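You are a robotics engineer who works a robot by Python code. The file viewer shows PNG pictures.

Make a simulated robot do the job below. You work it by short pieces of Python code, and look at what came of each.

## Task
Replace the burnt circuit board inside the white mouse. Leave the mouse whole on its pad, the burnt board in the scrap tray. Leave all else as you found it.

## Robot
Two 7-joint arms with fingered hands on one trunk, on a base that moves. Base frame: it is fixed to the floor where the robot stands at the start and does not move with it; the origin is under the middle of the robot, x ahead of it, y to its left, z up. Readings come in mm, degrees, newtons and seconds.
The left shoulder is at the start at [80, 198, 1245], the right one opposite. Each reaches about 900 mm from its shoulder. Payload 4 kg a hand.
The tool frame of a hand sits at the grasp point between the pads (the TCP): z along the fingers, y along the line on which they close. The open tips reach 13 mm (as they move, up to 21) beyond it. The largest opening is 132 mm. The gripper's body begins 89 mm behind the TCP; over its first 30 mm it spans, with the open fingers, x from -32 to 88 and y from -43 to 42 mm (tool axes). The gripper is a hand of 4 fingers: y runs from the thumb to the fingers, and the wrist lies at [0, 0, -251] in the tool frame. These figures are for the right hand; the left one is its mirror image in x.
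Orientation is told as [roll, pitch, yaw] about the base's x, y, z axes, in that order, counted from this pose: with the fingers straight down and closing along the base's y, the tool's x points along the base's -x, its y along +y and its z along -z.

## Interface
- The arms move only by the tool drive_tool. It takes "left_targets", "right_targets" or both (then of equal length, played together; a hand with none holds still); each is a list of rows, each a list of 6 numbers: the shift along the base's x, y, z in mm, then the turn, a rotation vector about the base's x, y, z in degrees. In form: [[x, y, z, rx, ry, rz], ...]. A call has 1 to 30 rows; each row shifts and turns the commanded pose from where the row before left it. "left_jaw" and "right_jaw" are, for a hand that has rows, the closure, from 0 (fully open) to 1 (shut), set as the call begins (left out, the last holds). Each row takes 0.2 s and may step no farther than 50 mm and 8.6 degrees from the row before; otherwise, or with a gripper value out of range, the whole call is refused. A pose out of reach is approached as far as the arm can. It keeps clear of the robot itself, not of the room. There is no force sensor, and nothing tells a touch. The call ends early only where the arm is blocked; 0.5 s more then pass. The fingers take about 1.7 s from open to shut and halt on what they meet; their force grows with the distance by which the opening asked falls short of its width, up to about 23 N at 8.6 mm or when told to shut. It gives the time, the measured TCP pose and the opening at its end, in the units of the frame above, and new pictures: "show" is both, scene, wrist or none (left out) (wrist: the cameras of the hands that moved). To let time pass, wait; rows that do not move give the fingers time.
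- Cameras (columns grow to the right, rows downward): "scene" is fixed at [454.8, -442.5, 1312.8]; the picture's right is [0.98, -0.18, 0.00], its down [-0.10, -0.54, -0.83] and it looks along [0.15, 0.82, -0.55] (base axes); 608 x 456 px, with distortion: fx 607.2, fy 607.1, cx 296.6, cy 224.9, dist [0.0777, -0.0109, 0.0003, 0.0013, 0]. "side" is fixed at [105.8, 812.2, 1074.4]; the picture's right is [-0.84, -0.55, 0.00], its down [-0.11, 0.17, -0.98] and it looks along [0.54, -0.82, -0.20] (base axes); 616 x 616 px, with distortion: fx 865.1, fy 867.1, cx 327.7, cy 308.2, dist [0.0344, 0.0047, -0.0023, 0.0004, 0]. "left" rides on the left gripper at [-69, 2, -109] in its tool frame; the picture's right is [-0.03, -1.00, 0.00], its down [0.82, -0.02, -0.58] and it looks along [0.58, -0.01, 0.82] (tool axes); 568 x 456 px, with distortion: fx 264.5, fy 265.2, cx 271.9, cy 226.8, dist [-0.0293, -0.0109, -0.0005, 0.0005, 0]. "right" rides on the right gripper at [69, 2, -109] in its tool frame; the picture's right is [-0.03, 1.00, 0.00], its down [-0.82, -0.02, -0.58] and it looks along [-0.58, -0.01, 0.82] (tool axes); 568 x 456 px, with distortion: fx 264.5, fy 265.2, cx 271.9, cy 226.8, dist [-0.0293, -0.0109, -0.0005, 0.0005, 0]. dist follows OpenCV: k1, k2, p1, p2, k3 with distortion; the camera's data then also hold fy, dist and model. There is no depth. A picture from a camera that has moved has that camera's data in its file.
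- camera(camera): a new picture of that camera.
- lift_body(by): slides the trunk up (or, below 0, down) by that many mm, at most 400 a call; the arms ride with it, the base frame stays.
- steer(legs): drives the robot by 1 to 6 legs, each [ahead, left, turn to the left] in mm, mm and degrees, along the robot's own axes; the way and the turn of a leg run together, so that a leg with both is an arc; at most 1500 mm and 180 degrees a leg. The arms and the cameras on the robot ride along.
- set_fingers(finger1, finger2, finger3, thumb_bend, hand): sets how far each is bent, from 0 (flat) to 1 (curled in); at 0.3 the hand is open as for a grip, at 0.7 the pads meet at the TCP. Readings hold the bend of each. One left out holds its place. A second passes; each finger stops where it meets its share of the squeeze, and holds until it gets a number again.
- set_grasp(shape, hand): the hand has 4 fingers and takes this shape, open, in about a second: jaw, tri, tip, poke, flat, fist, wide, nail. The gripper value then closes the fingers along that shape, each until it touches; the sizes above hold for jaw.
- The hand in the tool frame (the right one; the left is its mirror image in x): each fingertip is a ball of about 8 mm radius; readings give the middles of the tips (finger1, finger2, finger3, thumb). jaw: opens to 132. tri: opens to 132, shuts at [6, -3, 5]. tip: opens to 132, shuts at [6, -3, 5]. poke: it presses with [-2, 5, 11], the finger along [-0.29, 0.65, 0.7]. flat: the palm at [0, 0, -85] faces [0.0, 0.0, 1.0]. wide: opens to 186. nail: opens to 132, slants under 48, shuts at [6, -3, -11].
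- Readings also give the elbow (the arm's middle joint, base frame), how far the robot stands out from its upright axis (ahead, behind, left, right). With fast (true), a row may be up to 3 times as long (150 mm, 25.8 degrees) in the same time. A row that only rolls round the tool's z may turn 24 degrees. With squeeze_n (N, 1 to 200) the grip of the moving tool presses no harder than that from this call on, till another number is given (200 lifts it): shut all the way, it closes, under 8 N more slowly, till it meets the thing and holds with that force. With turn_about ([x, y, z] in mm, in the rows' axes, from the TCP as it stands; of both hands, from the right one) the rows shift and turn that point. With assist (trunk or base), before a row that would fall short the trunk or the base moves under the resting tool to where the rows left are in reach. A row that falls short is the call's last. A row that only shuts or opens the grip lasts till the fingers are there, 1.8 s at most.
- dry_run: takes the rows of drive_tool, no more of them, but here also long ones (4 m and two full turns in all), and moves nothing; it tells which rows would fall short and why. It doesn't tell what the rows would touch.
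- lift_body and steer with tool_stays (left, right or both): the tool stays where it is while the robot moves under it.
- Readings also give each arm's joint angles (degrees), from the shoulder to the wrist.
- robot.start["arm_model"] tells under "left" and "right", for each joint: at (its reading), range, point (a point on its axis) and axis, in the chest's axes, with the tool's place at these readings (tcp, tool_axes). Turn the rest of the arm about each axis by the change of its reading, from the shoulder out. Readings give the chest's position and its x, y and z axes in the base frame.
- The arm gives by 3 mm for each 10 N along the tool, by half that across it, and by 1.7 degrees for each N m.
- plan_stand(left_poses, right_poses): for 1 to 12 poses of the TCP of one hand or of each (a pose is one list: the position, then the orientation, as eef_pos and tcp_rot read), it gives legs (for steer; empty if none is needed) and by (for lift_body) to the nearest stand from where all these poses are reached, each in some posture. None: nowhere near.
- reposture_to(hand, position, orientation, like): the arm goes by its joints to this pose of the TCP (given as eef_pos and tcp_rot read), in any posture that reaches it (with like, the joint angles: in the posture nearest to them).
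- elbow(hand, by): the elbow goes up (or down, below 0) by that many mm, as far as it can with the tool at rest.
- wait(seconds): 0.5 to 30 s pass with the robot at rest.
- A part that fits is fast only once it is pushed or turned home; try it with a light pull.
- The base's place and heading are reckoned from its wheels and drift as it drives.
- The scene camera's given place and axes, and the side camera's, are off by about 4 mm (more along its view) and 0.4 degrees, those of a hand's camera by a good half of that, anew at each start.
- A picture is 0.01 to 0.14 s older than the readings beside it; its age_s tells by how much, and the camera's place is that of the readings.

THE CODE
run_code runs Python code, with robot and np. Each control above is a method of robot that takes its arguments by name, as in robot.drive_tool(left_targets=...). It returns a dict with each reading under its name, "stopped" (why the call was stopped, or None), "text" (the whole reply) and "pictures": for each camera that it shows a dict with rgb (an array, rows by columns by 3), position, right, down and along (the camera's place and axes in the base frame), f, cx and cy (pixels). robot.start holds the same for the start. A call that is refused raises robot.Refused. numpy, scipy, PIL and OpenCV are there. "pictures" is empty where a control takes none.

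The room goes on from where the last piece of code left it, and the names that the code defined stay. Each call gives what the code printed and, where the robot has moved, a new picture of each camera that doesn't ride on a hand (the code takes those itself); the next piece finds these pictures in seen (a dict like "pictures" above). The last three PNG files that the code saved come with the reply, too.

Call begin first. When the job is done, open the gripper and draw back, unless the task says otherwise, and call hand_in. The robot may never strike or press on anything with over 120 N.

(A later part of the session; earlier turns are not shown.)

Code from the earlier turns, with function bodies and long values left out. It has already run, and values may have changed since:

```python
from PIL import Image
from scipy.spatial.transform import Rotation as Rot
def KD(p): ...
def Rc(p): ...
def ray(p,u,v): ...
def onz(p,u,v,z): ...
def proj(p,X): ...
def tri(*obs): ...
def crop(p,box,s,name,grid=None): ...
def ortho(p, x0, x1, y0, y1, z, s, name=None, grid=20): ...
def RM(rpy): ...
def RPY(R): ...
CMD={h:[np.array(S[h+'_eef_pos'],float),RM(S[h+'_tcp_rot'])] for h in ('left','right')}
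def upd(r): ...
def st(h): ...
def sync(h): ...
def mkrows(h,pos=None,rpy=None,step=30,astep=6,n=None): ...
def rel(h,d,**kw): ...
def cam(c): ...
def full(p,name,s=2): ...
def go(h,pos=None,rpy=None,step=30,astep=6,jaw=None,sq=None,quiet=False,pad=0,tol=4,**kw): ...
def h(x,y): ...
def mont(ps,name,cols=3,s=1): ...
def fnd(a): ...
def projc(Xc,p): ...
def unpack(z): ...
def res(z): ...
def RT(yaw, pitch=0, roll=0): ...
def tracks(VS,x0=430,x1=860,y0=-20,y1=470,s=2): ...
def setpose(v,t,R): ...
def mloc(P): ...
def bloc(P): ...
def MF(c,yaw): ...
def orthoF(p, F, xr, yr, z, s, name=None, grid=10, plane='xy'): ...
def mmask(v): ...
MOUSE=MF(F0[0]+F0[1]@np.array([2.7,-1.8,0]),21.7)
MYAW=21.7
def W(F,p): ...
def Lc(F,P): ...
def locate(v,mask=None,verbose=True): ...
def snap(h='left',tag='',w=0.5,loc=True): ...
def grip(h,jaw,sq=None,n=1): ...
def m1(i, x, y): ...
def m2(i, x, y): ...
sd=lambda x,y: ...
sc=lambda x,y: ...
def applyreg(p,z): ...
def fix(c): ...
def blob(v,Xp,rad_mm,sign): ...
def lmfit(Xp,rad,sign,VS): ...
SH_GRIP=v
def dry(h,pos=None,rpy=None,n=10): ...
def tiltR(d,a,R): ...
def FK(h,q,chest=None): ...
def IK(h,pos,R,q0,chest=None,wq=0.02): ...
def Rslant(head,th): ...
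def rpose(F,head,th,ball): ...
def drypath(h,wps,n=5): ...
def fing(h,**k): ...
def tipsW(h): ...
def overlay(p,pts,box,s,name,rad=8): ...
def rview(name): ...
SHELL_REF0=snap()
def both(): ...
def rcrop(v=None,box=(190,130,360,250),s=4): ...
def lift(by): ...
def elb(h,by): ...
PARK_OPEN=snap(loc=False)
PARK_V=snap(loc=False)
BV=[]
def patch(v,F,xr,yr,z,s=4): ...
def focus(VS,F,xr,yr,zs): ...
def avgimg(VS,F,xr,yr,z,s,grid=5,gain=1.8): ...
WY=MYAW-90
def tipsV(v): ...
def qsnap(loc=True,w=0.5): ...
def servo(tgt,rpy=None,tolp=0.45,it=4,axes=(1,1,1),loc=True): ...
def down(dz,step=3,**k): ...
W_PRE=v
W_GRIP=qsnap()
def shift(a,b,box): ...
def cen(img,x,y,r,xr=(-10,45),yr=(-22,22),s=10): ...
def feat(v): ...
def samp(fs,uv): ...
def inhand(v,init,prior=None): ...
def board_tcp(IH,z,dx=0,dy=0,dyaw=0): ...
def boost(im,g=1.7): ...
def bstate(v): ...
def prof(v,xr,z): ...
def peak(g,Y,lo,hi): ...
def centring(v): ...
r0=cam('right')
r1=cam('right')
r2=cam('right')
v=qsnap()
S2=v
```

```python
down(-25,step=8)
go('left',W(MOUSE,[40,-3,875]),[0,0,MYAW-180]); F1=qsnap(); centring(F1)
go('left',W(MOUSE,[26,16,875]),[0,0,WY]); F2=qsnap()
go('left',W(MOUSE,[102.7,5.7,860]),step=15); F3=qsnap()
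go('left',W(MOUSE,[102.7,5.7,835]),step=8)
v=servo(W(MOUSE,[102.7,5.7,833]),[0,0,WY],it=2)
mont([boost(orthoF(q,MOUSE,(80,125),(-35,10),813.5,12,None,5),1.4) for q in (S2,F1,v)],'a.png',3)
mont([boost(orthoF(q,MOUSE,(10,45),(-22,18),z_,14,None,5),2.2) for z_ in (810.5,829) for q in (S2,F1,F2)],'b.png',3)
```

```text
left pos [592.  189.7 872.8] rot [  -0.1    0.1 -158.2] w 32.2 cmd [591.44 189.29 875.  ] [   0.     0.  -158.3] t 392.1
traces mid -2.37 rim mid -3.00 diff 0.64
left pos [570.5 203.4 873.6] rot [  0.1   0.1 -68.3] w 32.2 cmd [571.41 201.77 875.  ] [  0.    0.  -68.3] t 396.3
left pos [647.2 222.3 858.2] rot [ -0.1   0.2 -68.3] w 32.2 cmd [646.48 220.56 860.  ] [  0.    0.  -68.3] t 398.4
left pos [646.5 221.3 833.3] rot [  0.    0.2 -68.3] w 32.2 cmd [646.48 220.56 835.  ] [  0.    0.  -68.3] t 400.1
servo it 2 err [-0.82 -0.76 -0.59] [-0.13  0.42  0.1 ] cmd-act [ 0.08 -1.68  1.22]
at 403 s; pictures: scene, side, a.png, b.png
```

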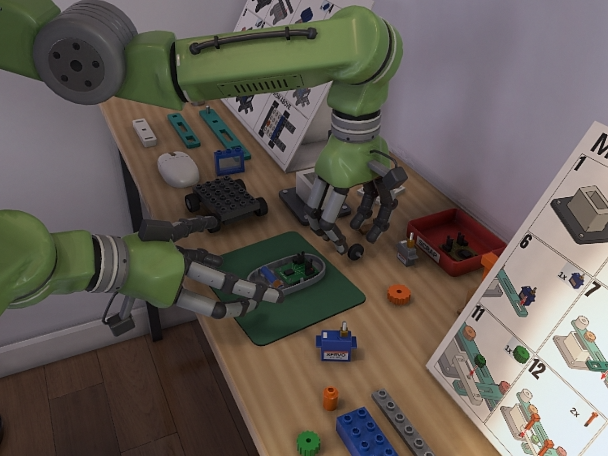

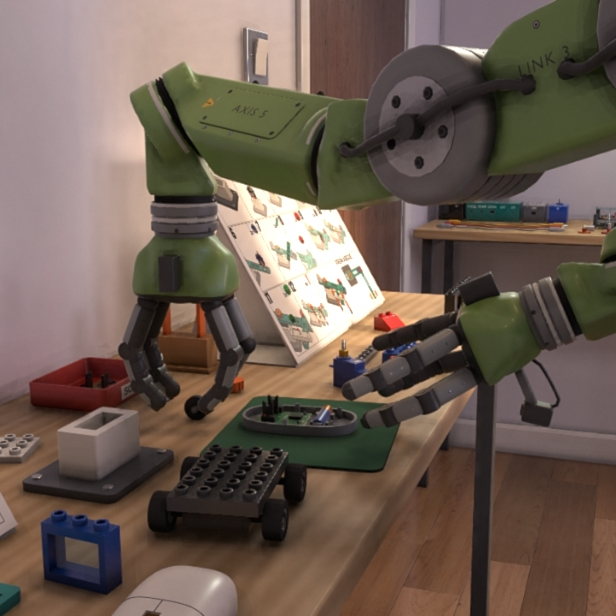

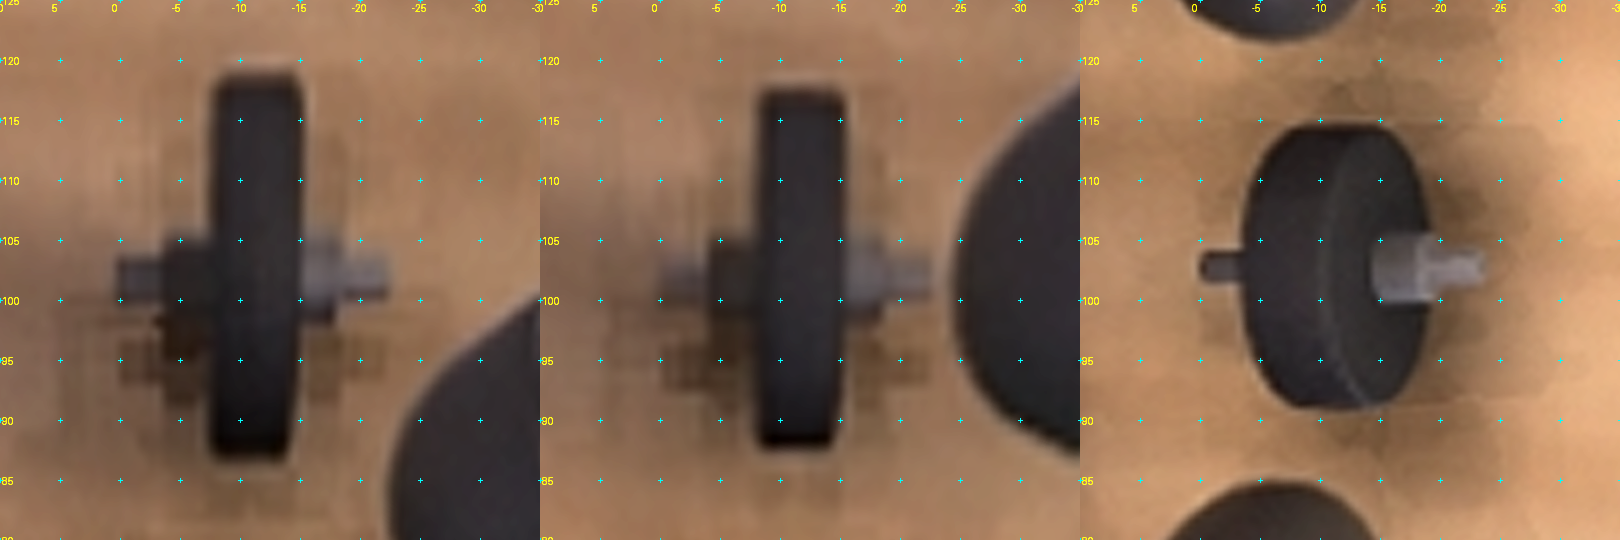

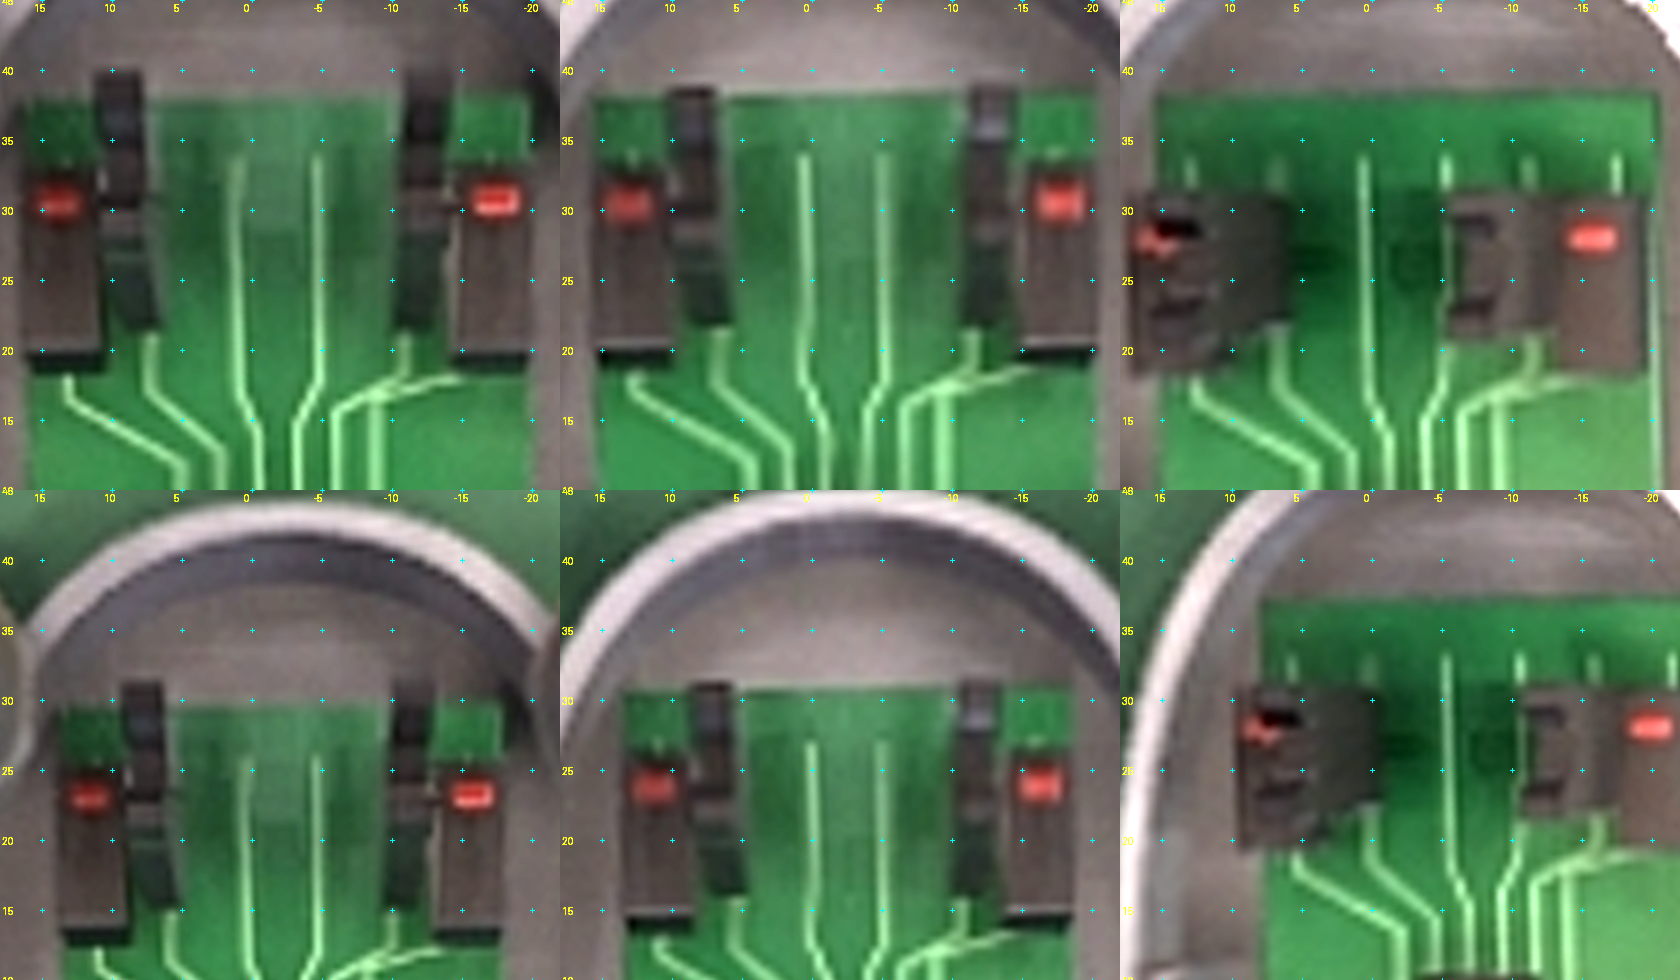

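```python
down(12,step=3)
v=servo(W(MOUSE,[102.7,6.8,818.9]),[0,0,WY],it=3); print(Lc(MOUSE,v['tcp']))
box=(255,150,295,198)
print('vs first pre-grip',shift(W_PRE,v,(262,152,288,190)))
grip('left',1.0,sq=5,n=3)
W2=qsnap()
down(-5,step=2); down(-35,step=8)
W3=qsnap()
go('left',W(MOUSE,[26.3,16,858]),step=12)
W4=servo(W(MOUSE,[26.3,16,850]),[0,0,WY],it=2)
for q in (W2,W3,W4): print(shift(W_GRIP,q,(262,160,288,190)))
mont([boost(Image.fromarray(q['rgb']).crop((235,125,315,215)).resize((560,630),Image.BICUBIC),2) for q in (W_GRIP,W3,W4)],'a.png',3)
rcrop(None,(210,130,340,240),8).save('b.png')
```

```text
servo it 3 err [-0.37  1.03  0.86] [ 0.21 -0.3   0.36] cmd-act [ 1.04 -0.02  1.55]
[102.67   5.71 818.04]
vs first pre-grip (array([-0.75, -0.5 ]), 0.62)
w 11.9 tips [[-17.3, 19.0, 5.2], [18.2, 7.5, 5.5], [18.0, -6.2, 6.3], [-18.4, -19.4, 5.0]] bend [0.64, 0.7, 0.7, 0.64]
left pos [571.6 202.5 857.3] rot [ -0.3  -0.1 -68.6] w 11.9 cmd [571.69 201.88 858.  ] [ -0.1   -0.09 -68.4 ] t 414.5
servo it 2 err [0.12 0.79 0.69] [0.23 0.23 0.31] cmd-act [ 0.92 -0.57  1.88]
(array([ 0., -1.]), 0.8)
(array([1. , 4.5]), 0.52)
(array([-0.25, -1.5 ]), 0.9)
at 417 s; pictures: scene, side, a.png, b.png
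```

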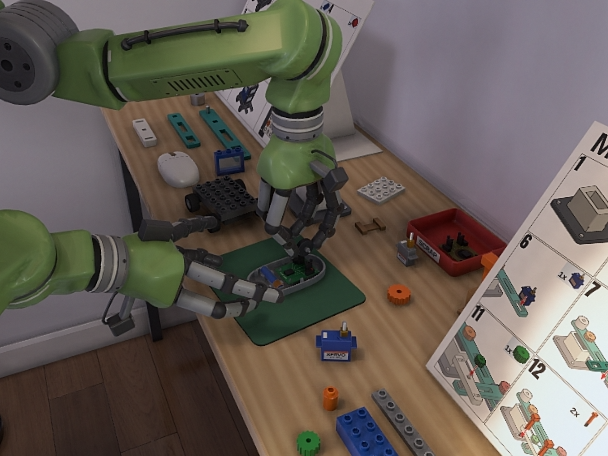

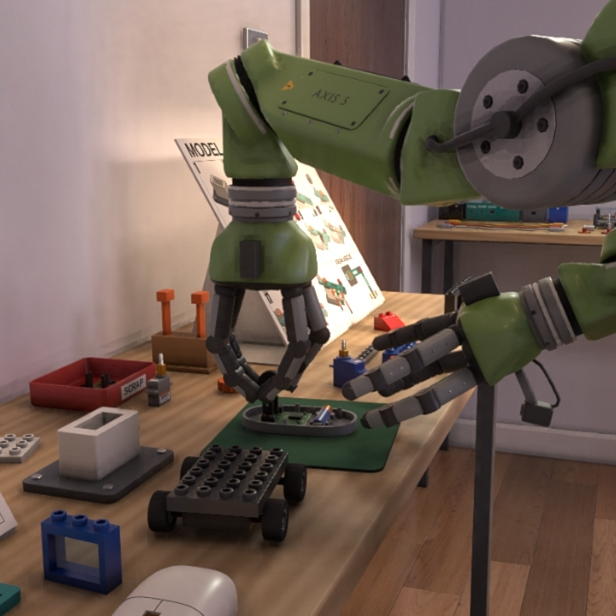

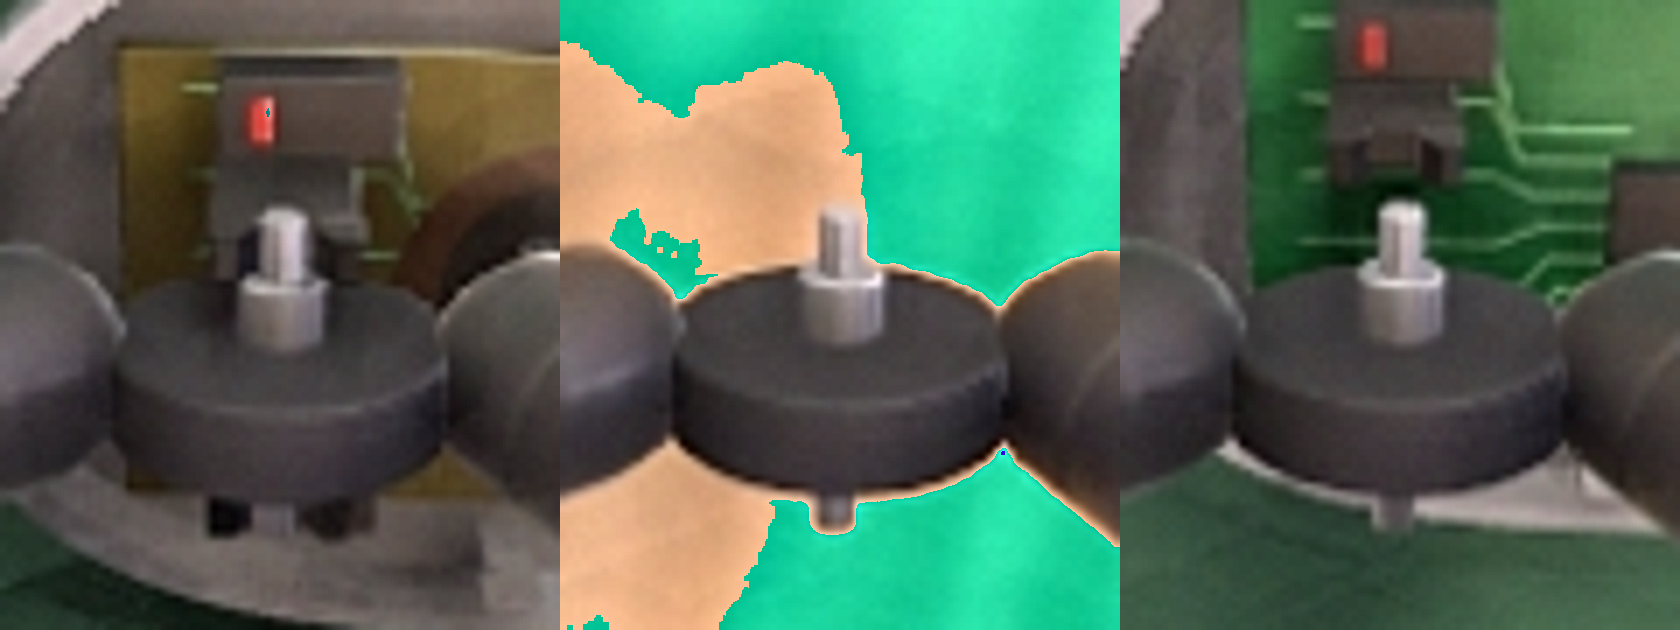

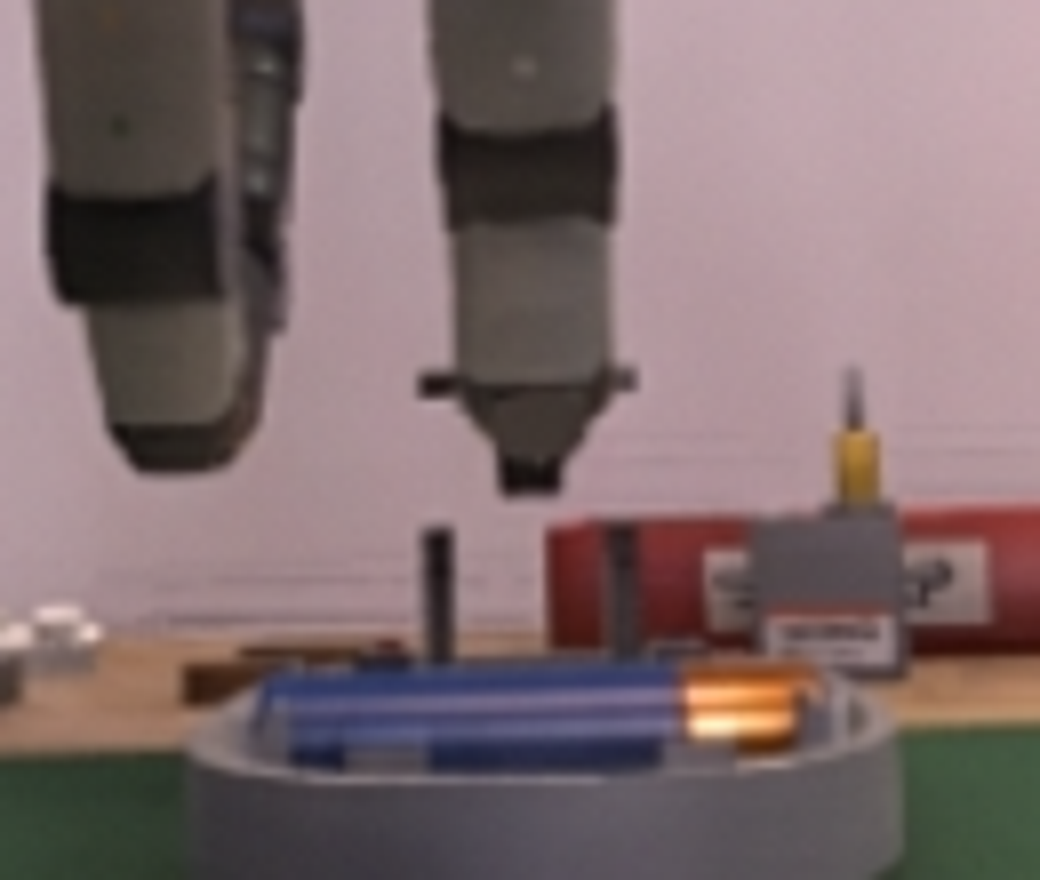

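```python
def boost(im,g=1.7): return Image.fromarray(np.clip(np.array(im).astype(float)*g,0,255).astype('u1'))
def wv():
    v=qsnap(); print('cmdz',CMD['left'][0][2].round(1),Lc(MOUSE,v['tcp']),shift(W4,v,(262,160,288,190)))
    return [boost(Image.fromarray(v['rgb']).crop((240,130,310,200)).resize((560,560),Image.BICUBIC),2), boost(rcrop(None,(246,140,302,196),10),1.6)]
down(11.5,step=3); ims=wv()
mont(ims,'a.png',2)
```

```text
cmdz 839.7 [ 26.81  15.33 839.65] (array([0., 0.]), 0.98)
at 419 s; pictures: scene, side, a.png
```

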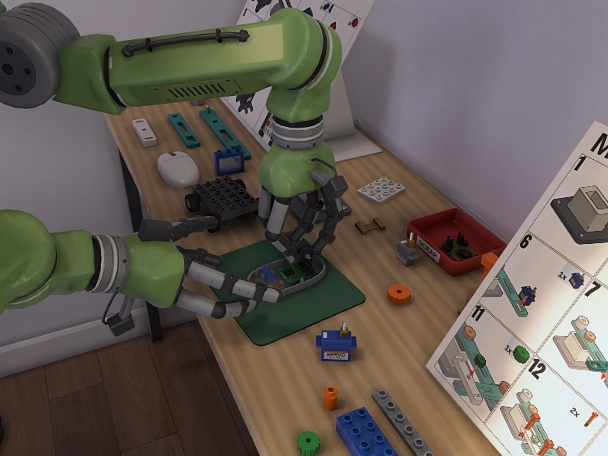

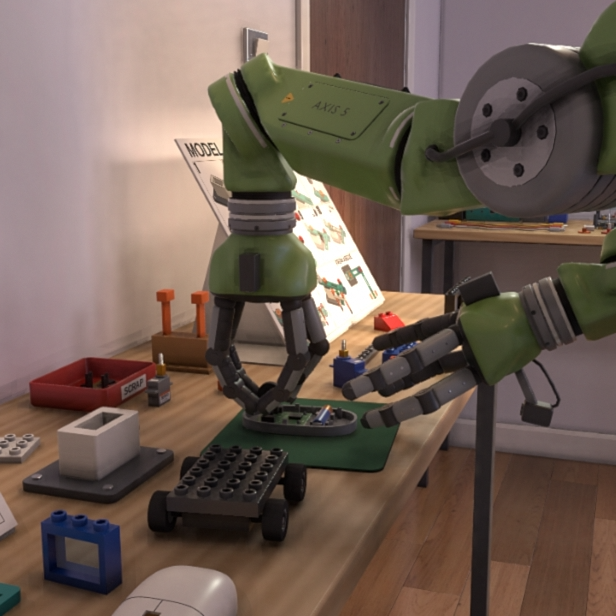

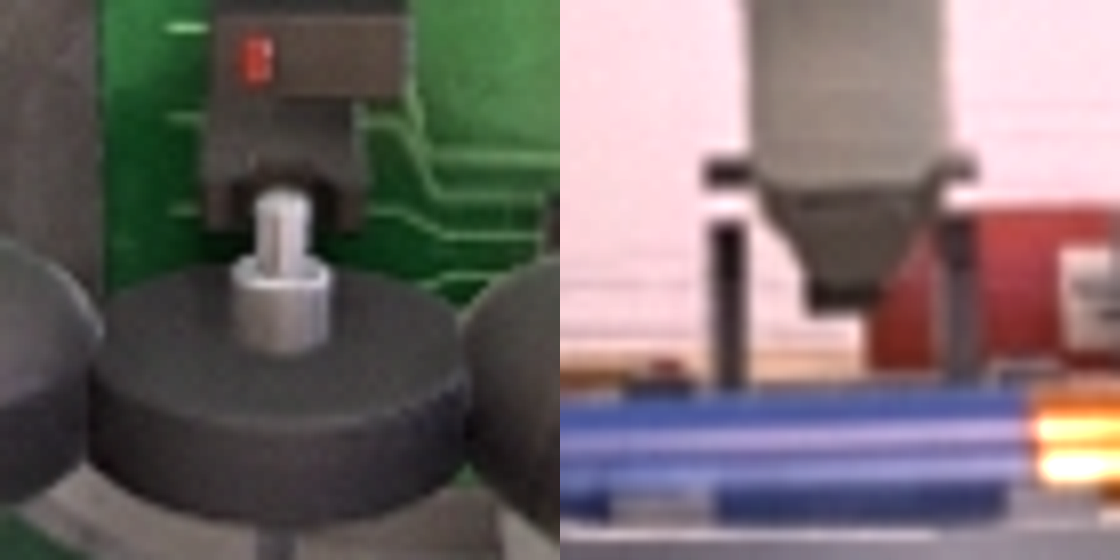

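```python
down(3.5,step=1.2); ims=wv()
down(2.2,step=1.1); ims+=wv()
down(1.5,step=.8); ims+=wv()
ims+=[boost(Image.fromarray(W_GRIP['rgb']).crop((240,130,310,200)).resize((560,560),Image.BICUBIC),2)]
mont([ims[0],ims[2],ims[4],ims[1],ims[3],ims[5]],'a.png',3)
```

```text
cmdz 836.2 [ 25.5   16.85 835.29] (array([0.  , 0.25]), 0.93)
cmdz 834.0 [ 25.83  16.01 833.99] (array([-0.5 ,  0.75]), 0.87)
cmdz 832.5 [ 26.    15.79 831.56] (array([-0.25,  1.25]), 0.92)
at 422 s; pictures: scene, side, a.png
```

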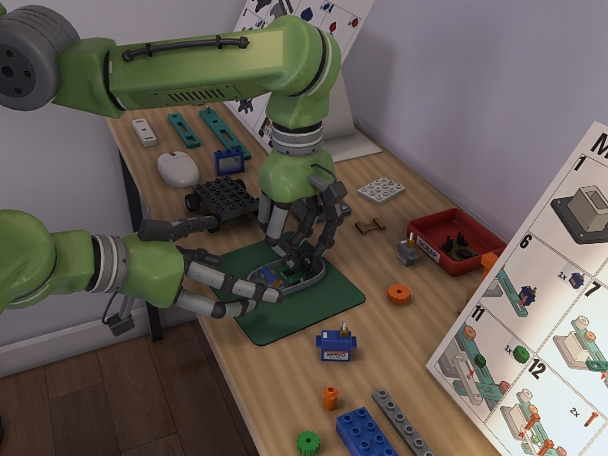

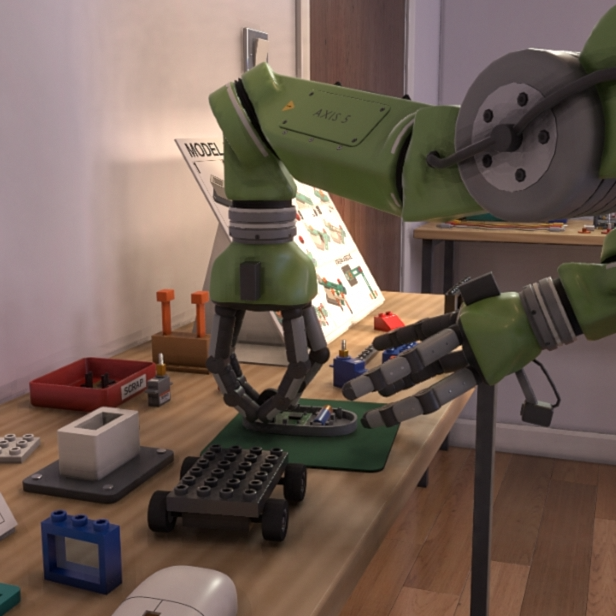

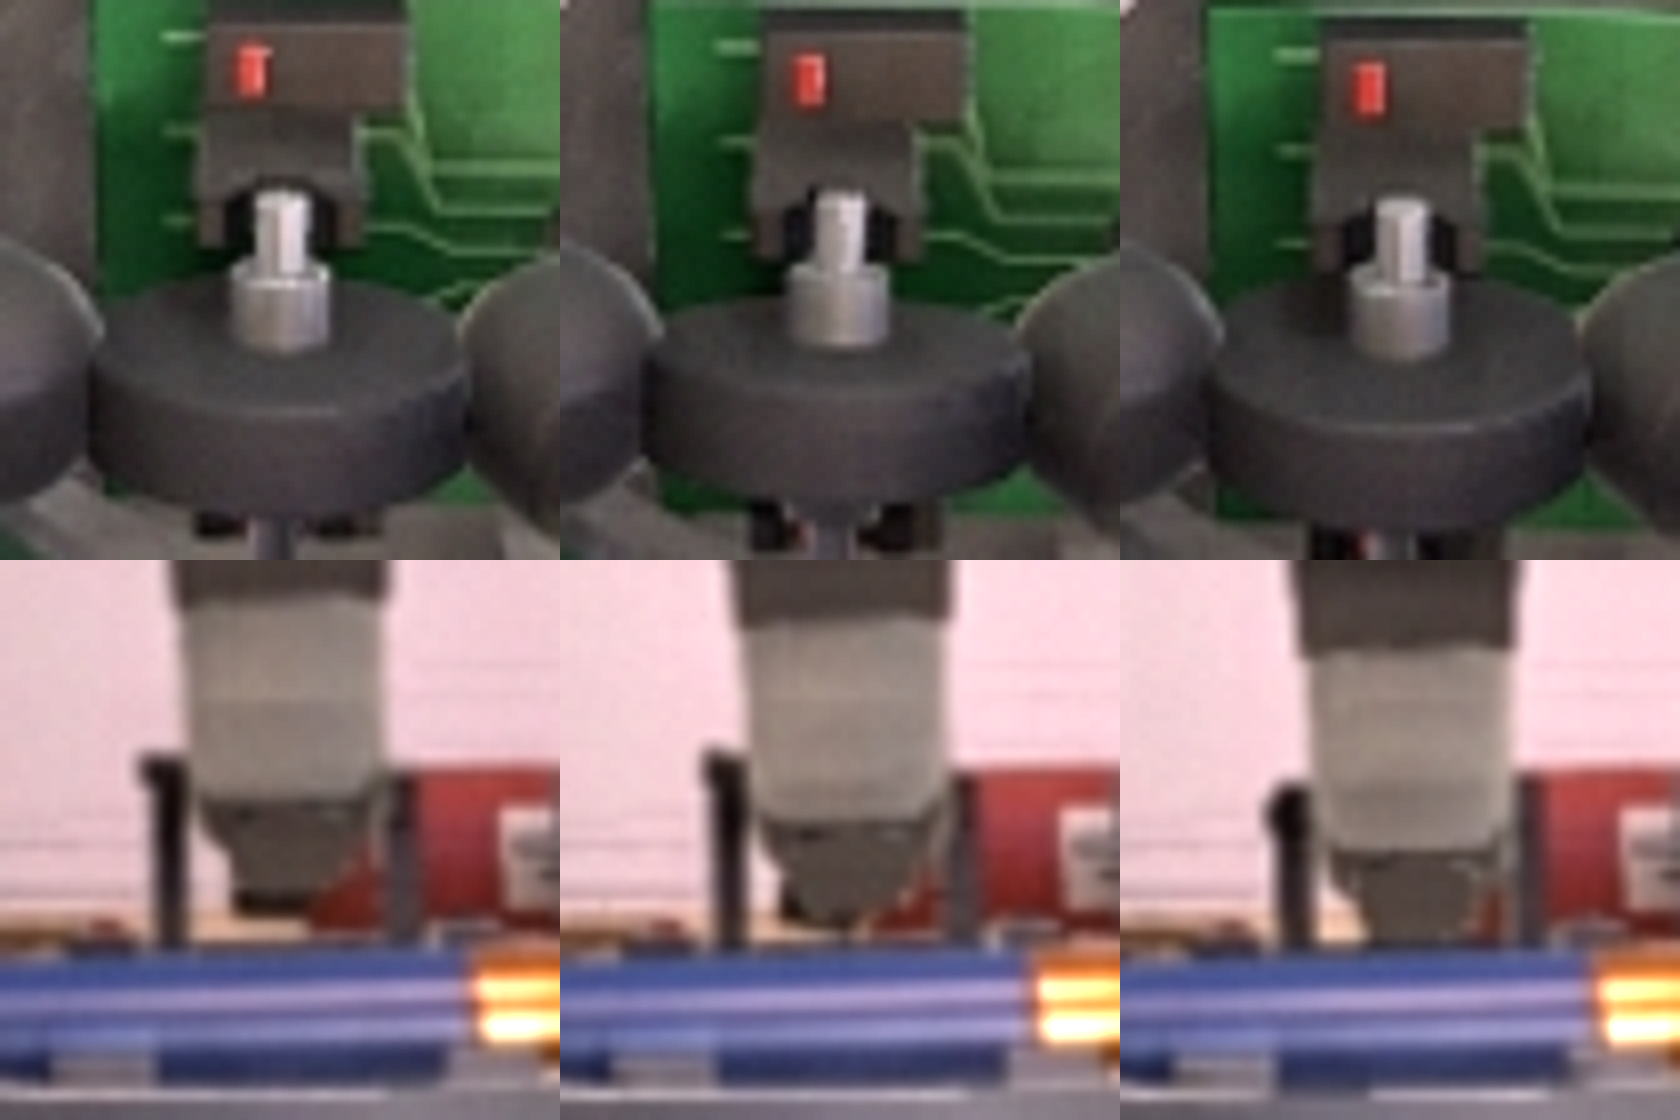

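```python
grip('left',0.74,n=3)
a=qsnap()
down(-10,step=3); down(-35,step=10)
b=qsnap()
go('left',W(MOUSE,[62,0,868]),[0,0,MYAW-180],step=15)
grip('left',0.42,sq=23)
c=qsnap(); C_FINAL=c
mont([boost(orthoF(q,MOUSE,(-15,55),(-35,30),z_,10,None,5),1.8) for z_ in (811,826.3) for q in (BV[1],c)],'a.png',2)
s=fix('side'); orthoF(s,MOUSE,(795,850),(-65,65),-3,12,'b.png',5,'xz')
boost(rcrop(None,(225,120,325,210),10),1.5).save('c.png')
```

```text
w 34.5 tips [[-18.3, 26.1, 5.3], [18.5, 25.4, 4.7], [18.5, -24.1, 5.0], [-18.5, -24.9, 5.1]] bend [0.59, 0.6, 0.6, 0.59]
left pos [612.5 201.7 867. ] rot [   0.2    0.  -158.4] w 34.5 cmd [610.77 200.21 868.  ] [   0.     0.  -158.3] t 430.5
w 76.2 tips [[-18.4, 45.2, 4.5], [18.4, 45.6, 5.3], [17.7, -46.7, 4.7], [-19.3, -46.5, 4.8]] bend [0.47, 0.47, 0.47, 0.47]
at 432 s; pictures: scene, side, a.png, b.png, c.png
```

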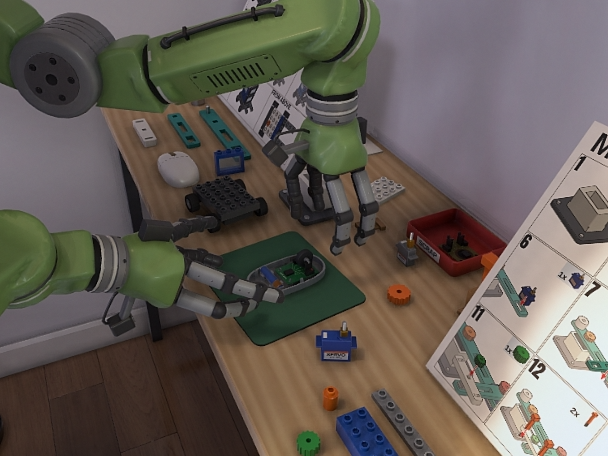

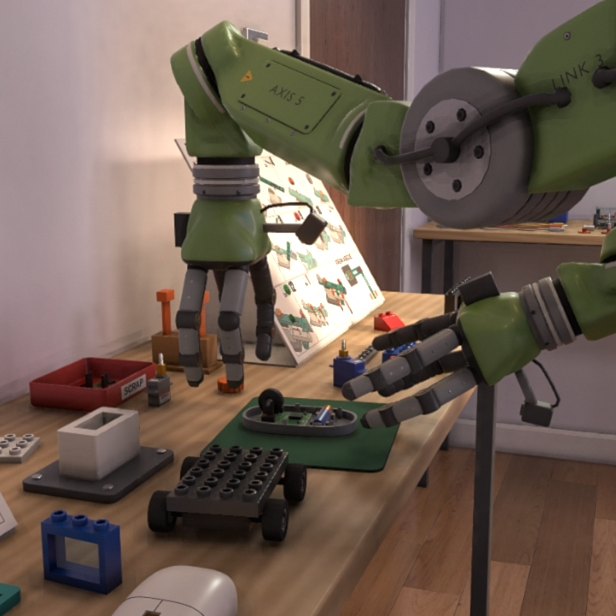

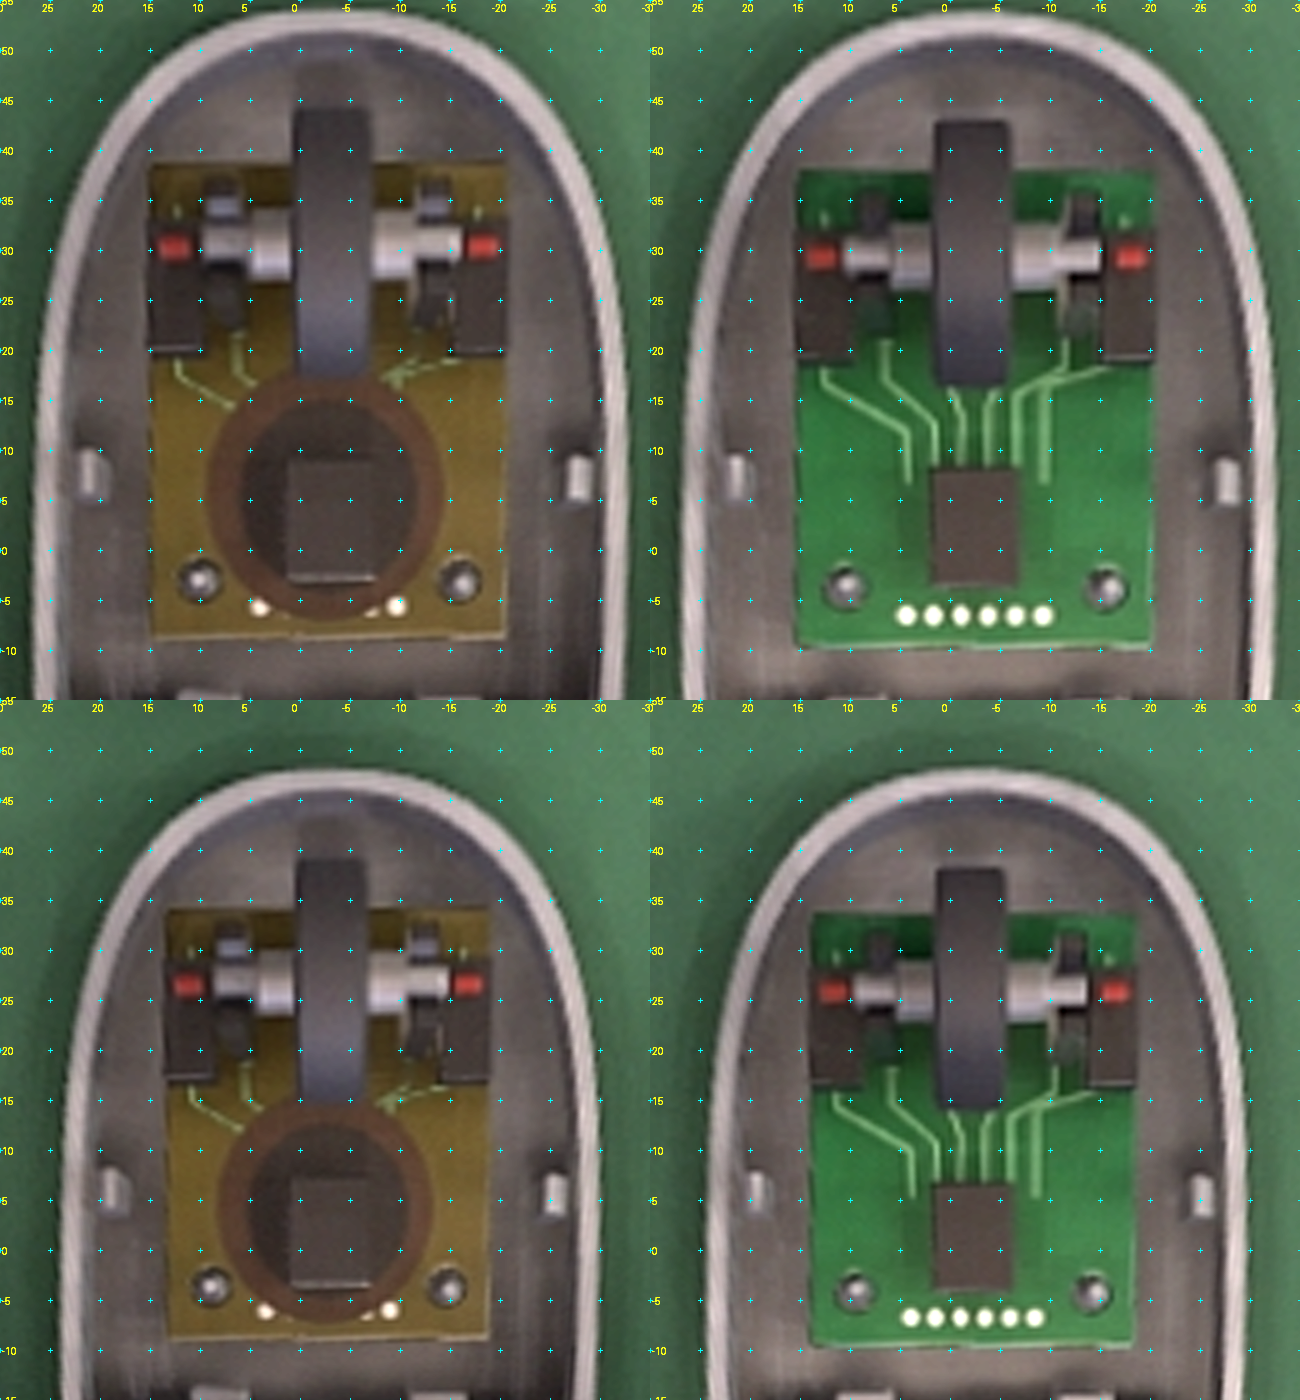

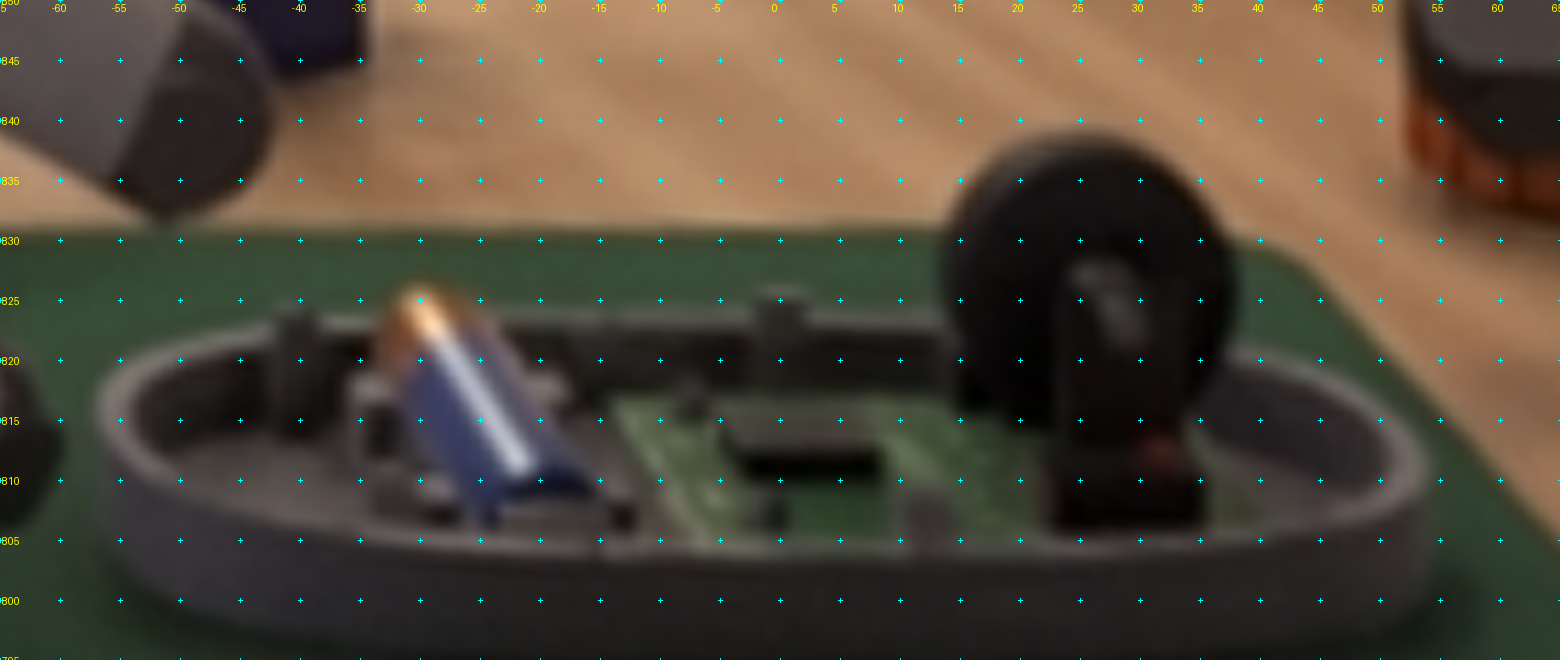

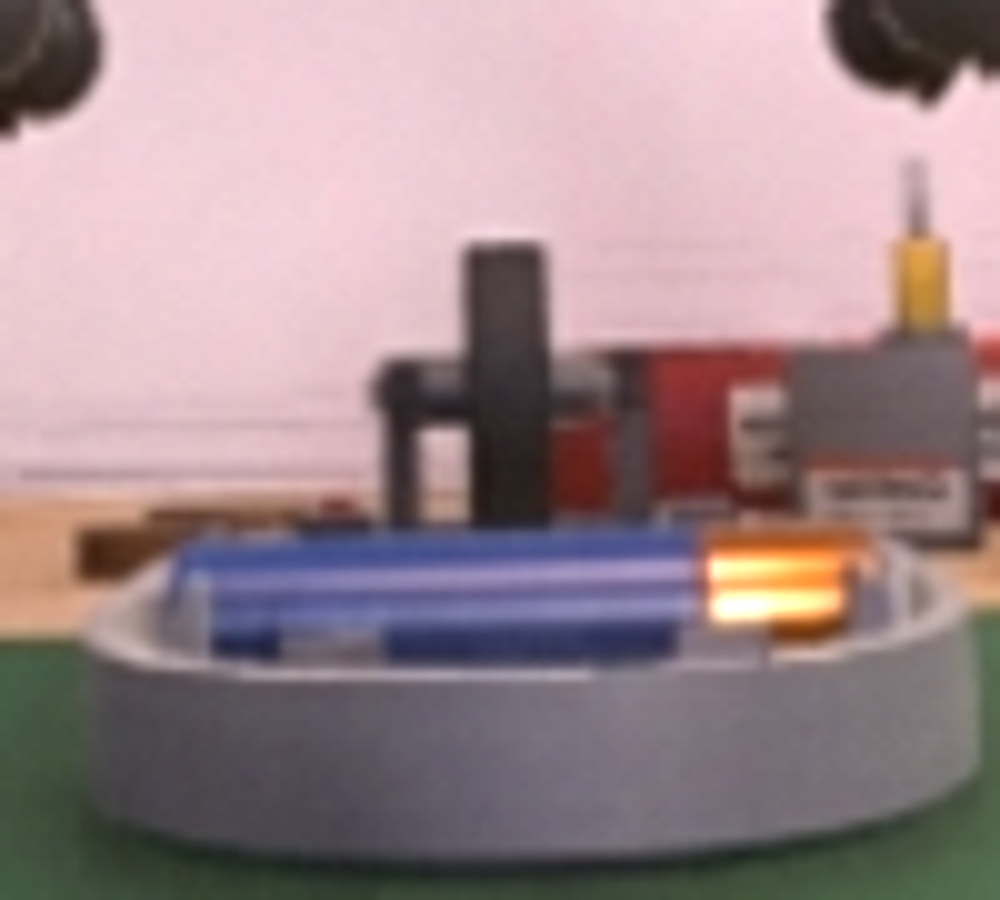

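```python
both()
```

```text
left dev [ 2.06  0.78 -0.9 ] rot [   0.2    0.  -158.2] w 76.2
right dev [ 1.26 -0.61  0.4 ] rot [  0.7 -64.9  21.2] w 77.0
  rtips [18.4, 47.8, 4.9] [18.1, -45.2, 4.9] [0.46, 0.2, 0.2, 0.41]
at 433 s; pictures: scene, side
```

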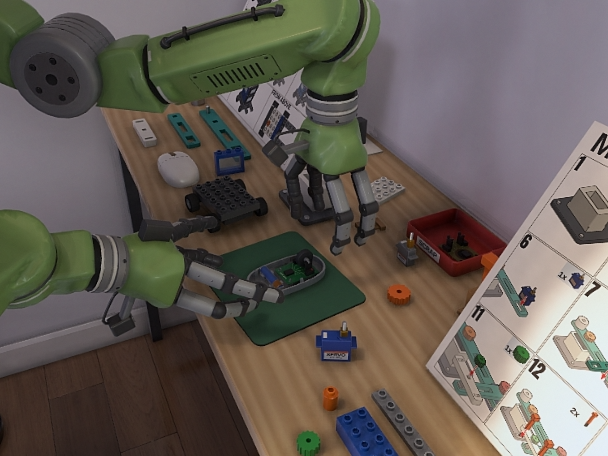

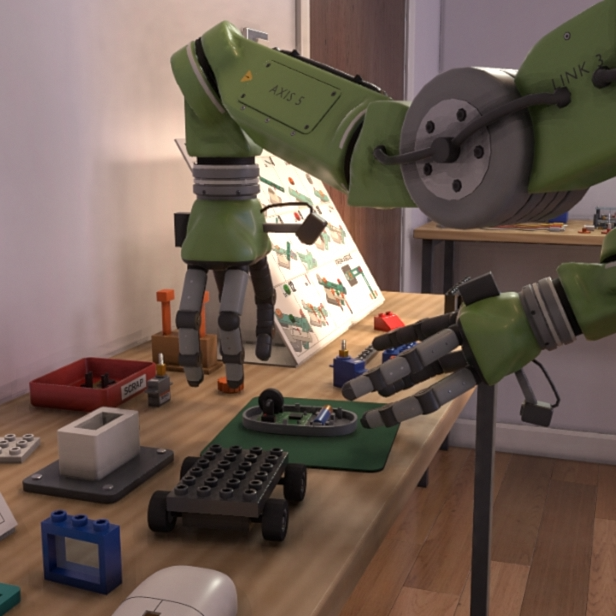

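```python
v=qsnap()
print(v['tcp'],RPY(v['R']))
BASE_LAST=v
orthoF(v,MOUSE,(-70,70),(-45,45),814.5,7,'a.png',10)
mont([SHELL_REF0,SH_GRIP,PARK_OPEN,PARK_V],'b.png',cols=2,s=1.3)
for n in ('SHELL_REF0','SH_GRIP','PARK_OPEN','PARK_V'):
    p=globals()[n]; print(n,p['tcp'],RPY(p['R']),p['tips'].tolist())
```

```text
[611.75 201.83 866.61] [   0.22   -0.03 -158.19]
SHELL_REF0 [561.45 181.27 829.21] [  -0.12   -0.16 -158.35] [[-17.9, 33.3, 5.1], [17.8, 30.8, 5.5], [18.1, -31.7, 4.7], [-19.3, -33.1, 4.9]]
SH_GRIP [552.17 176.61 828.31] [  -0.2    -0.39 -158.18] [[-18.2, 34.8, 5.6], [17.7, 35.2, 5.2], [17.7, -33.5, 5.0], [-18.5, -34.1, 5.5]]
PARK_OPEN [415.61 502.89 816.21] [ -0.18  -0.12 -74.98] [[-18.4, 42.8, 5.1], [17.7, 43.1, 5.5], [17.5, -43.9, 4.7], [-18.9, -43.0, 6.4]]
PARK_V [417.52 502.55 871.24] [ -0.08  -0.05 -75.02] [[-18.4, 42.8, 5.1], [17.7, 43.1, 5.5], [17.5, -43.9, 4.7], [-18.9, -43.0, 6.4]]
at 433 s; pictures: scene, side, a.png, b.png
```

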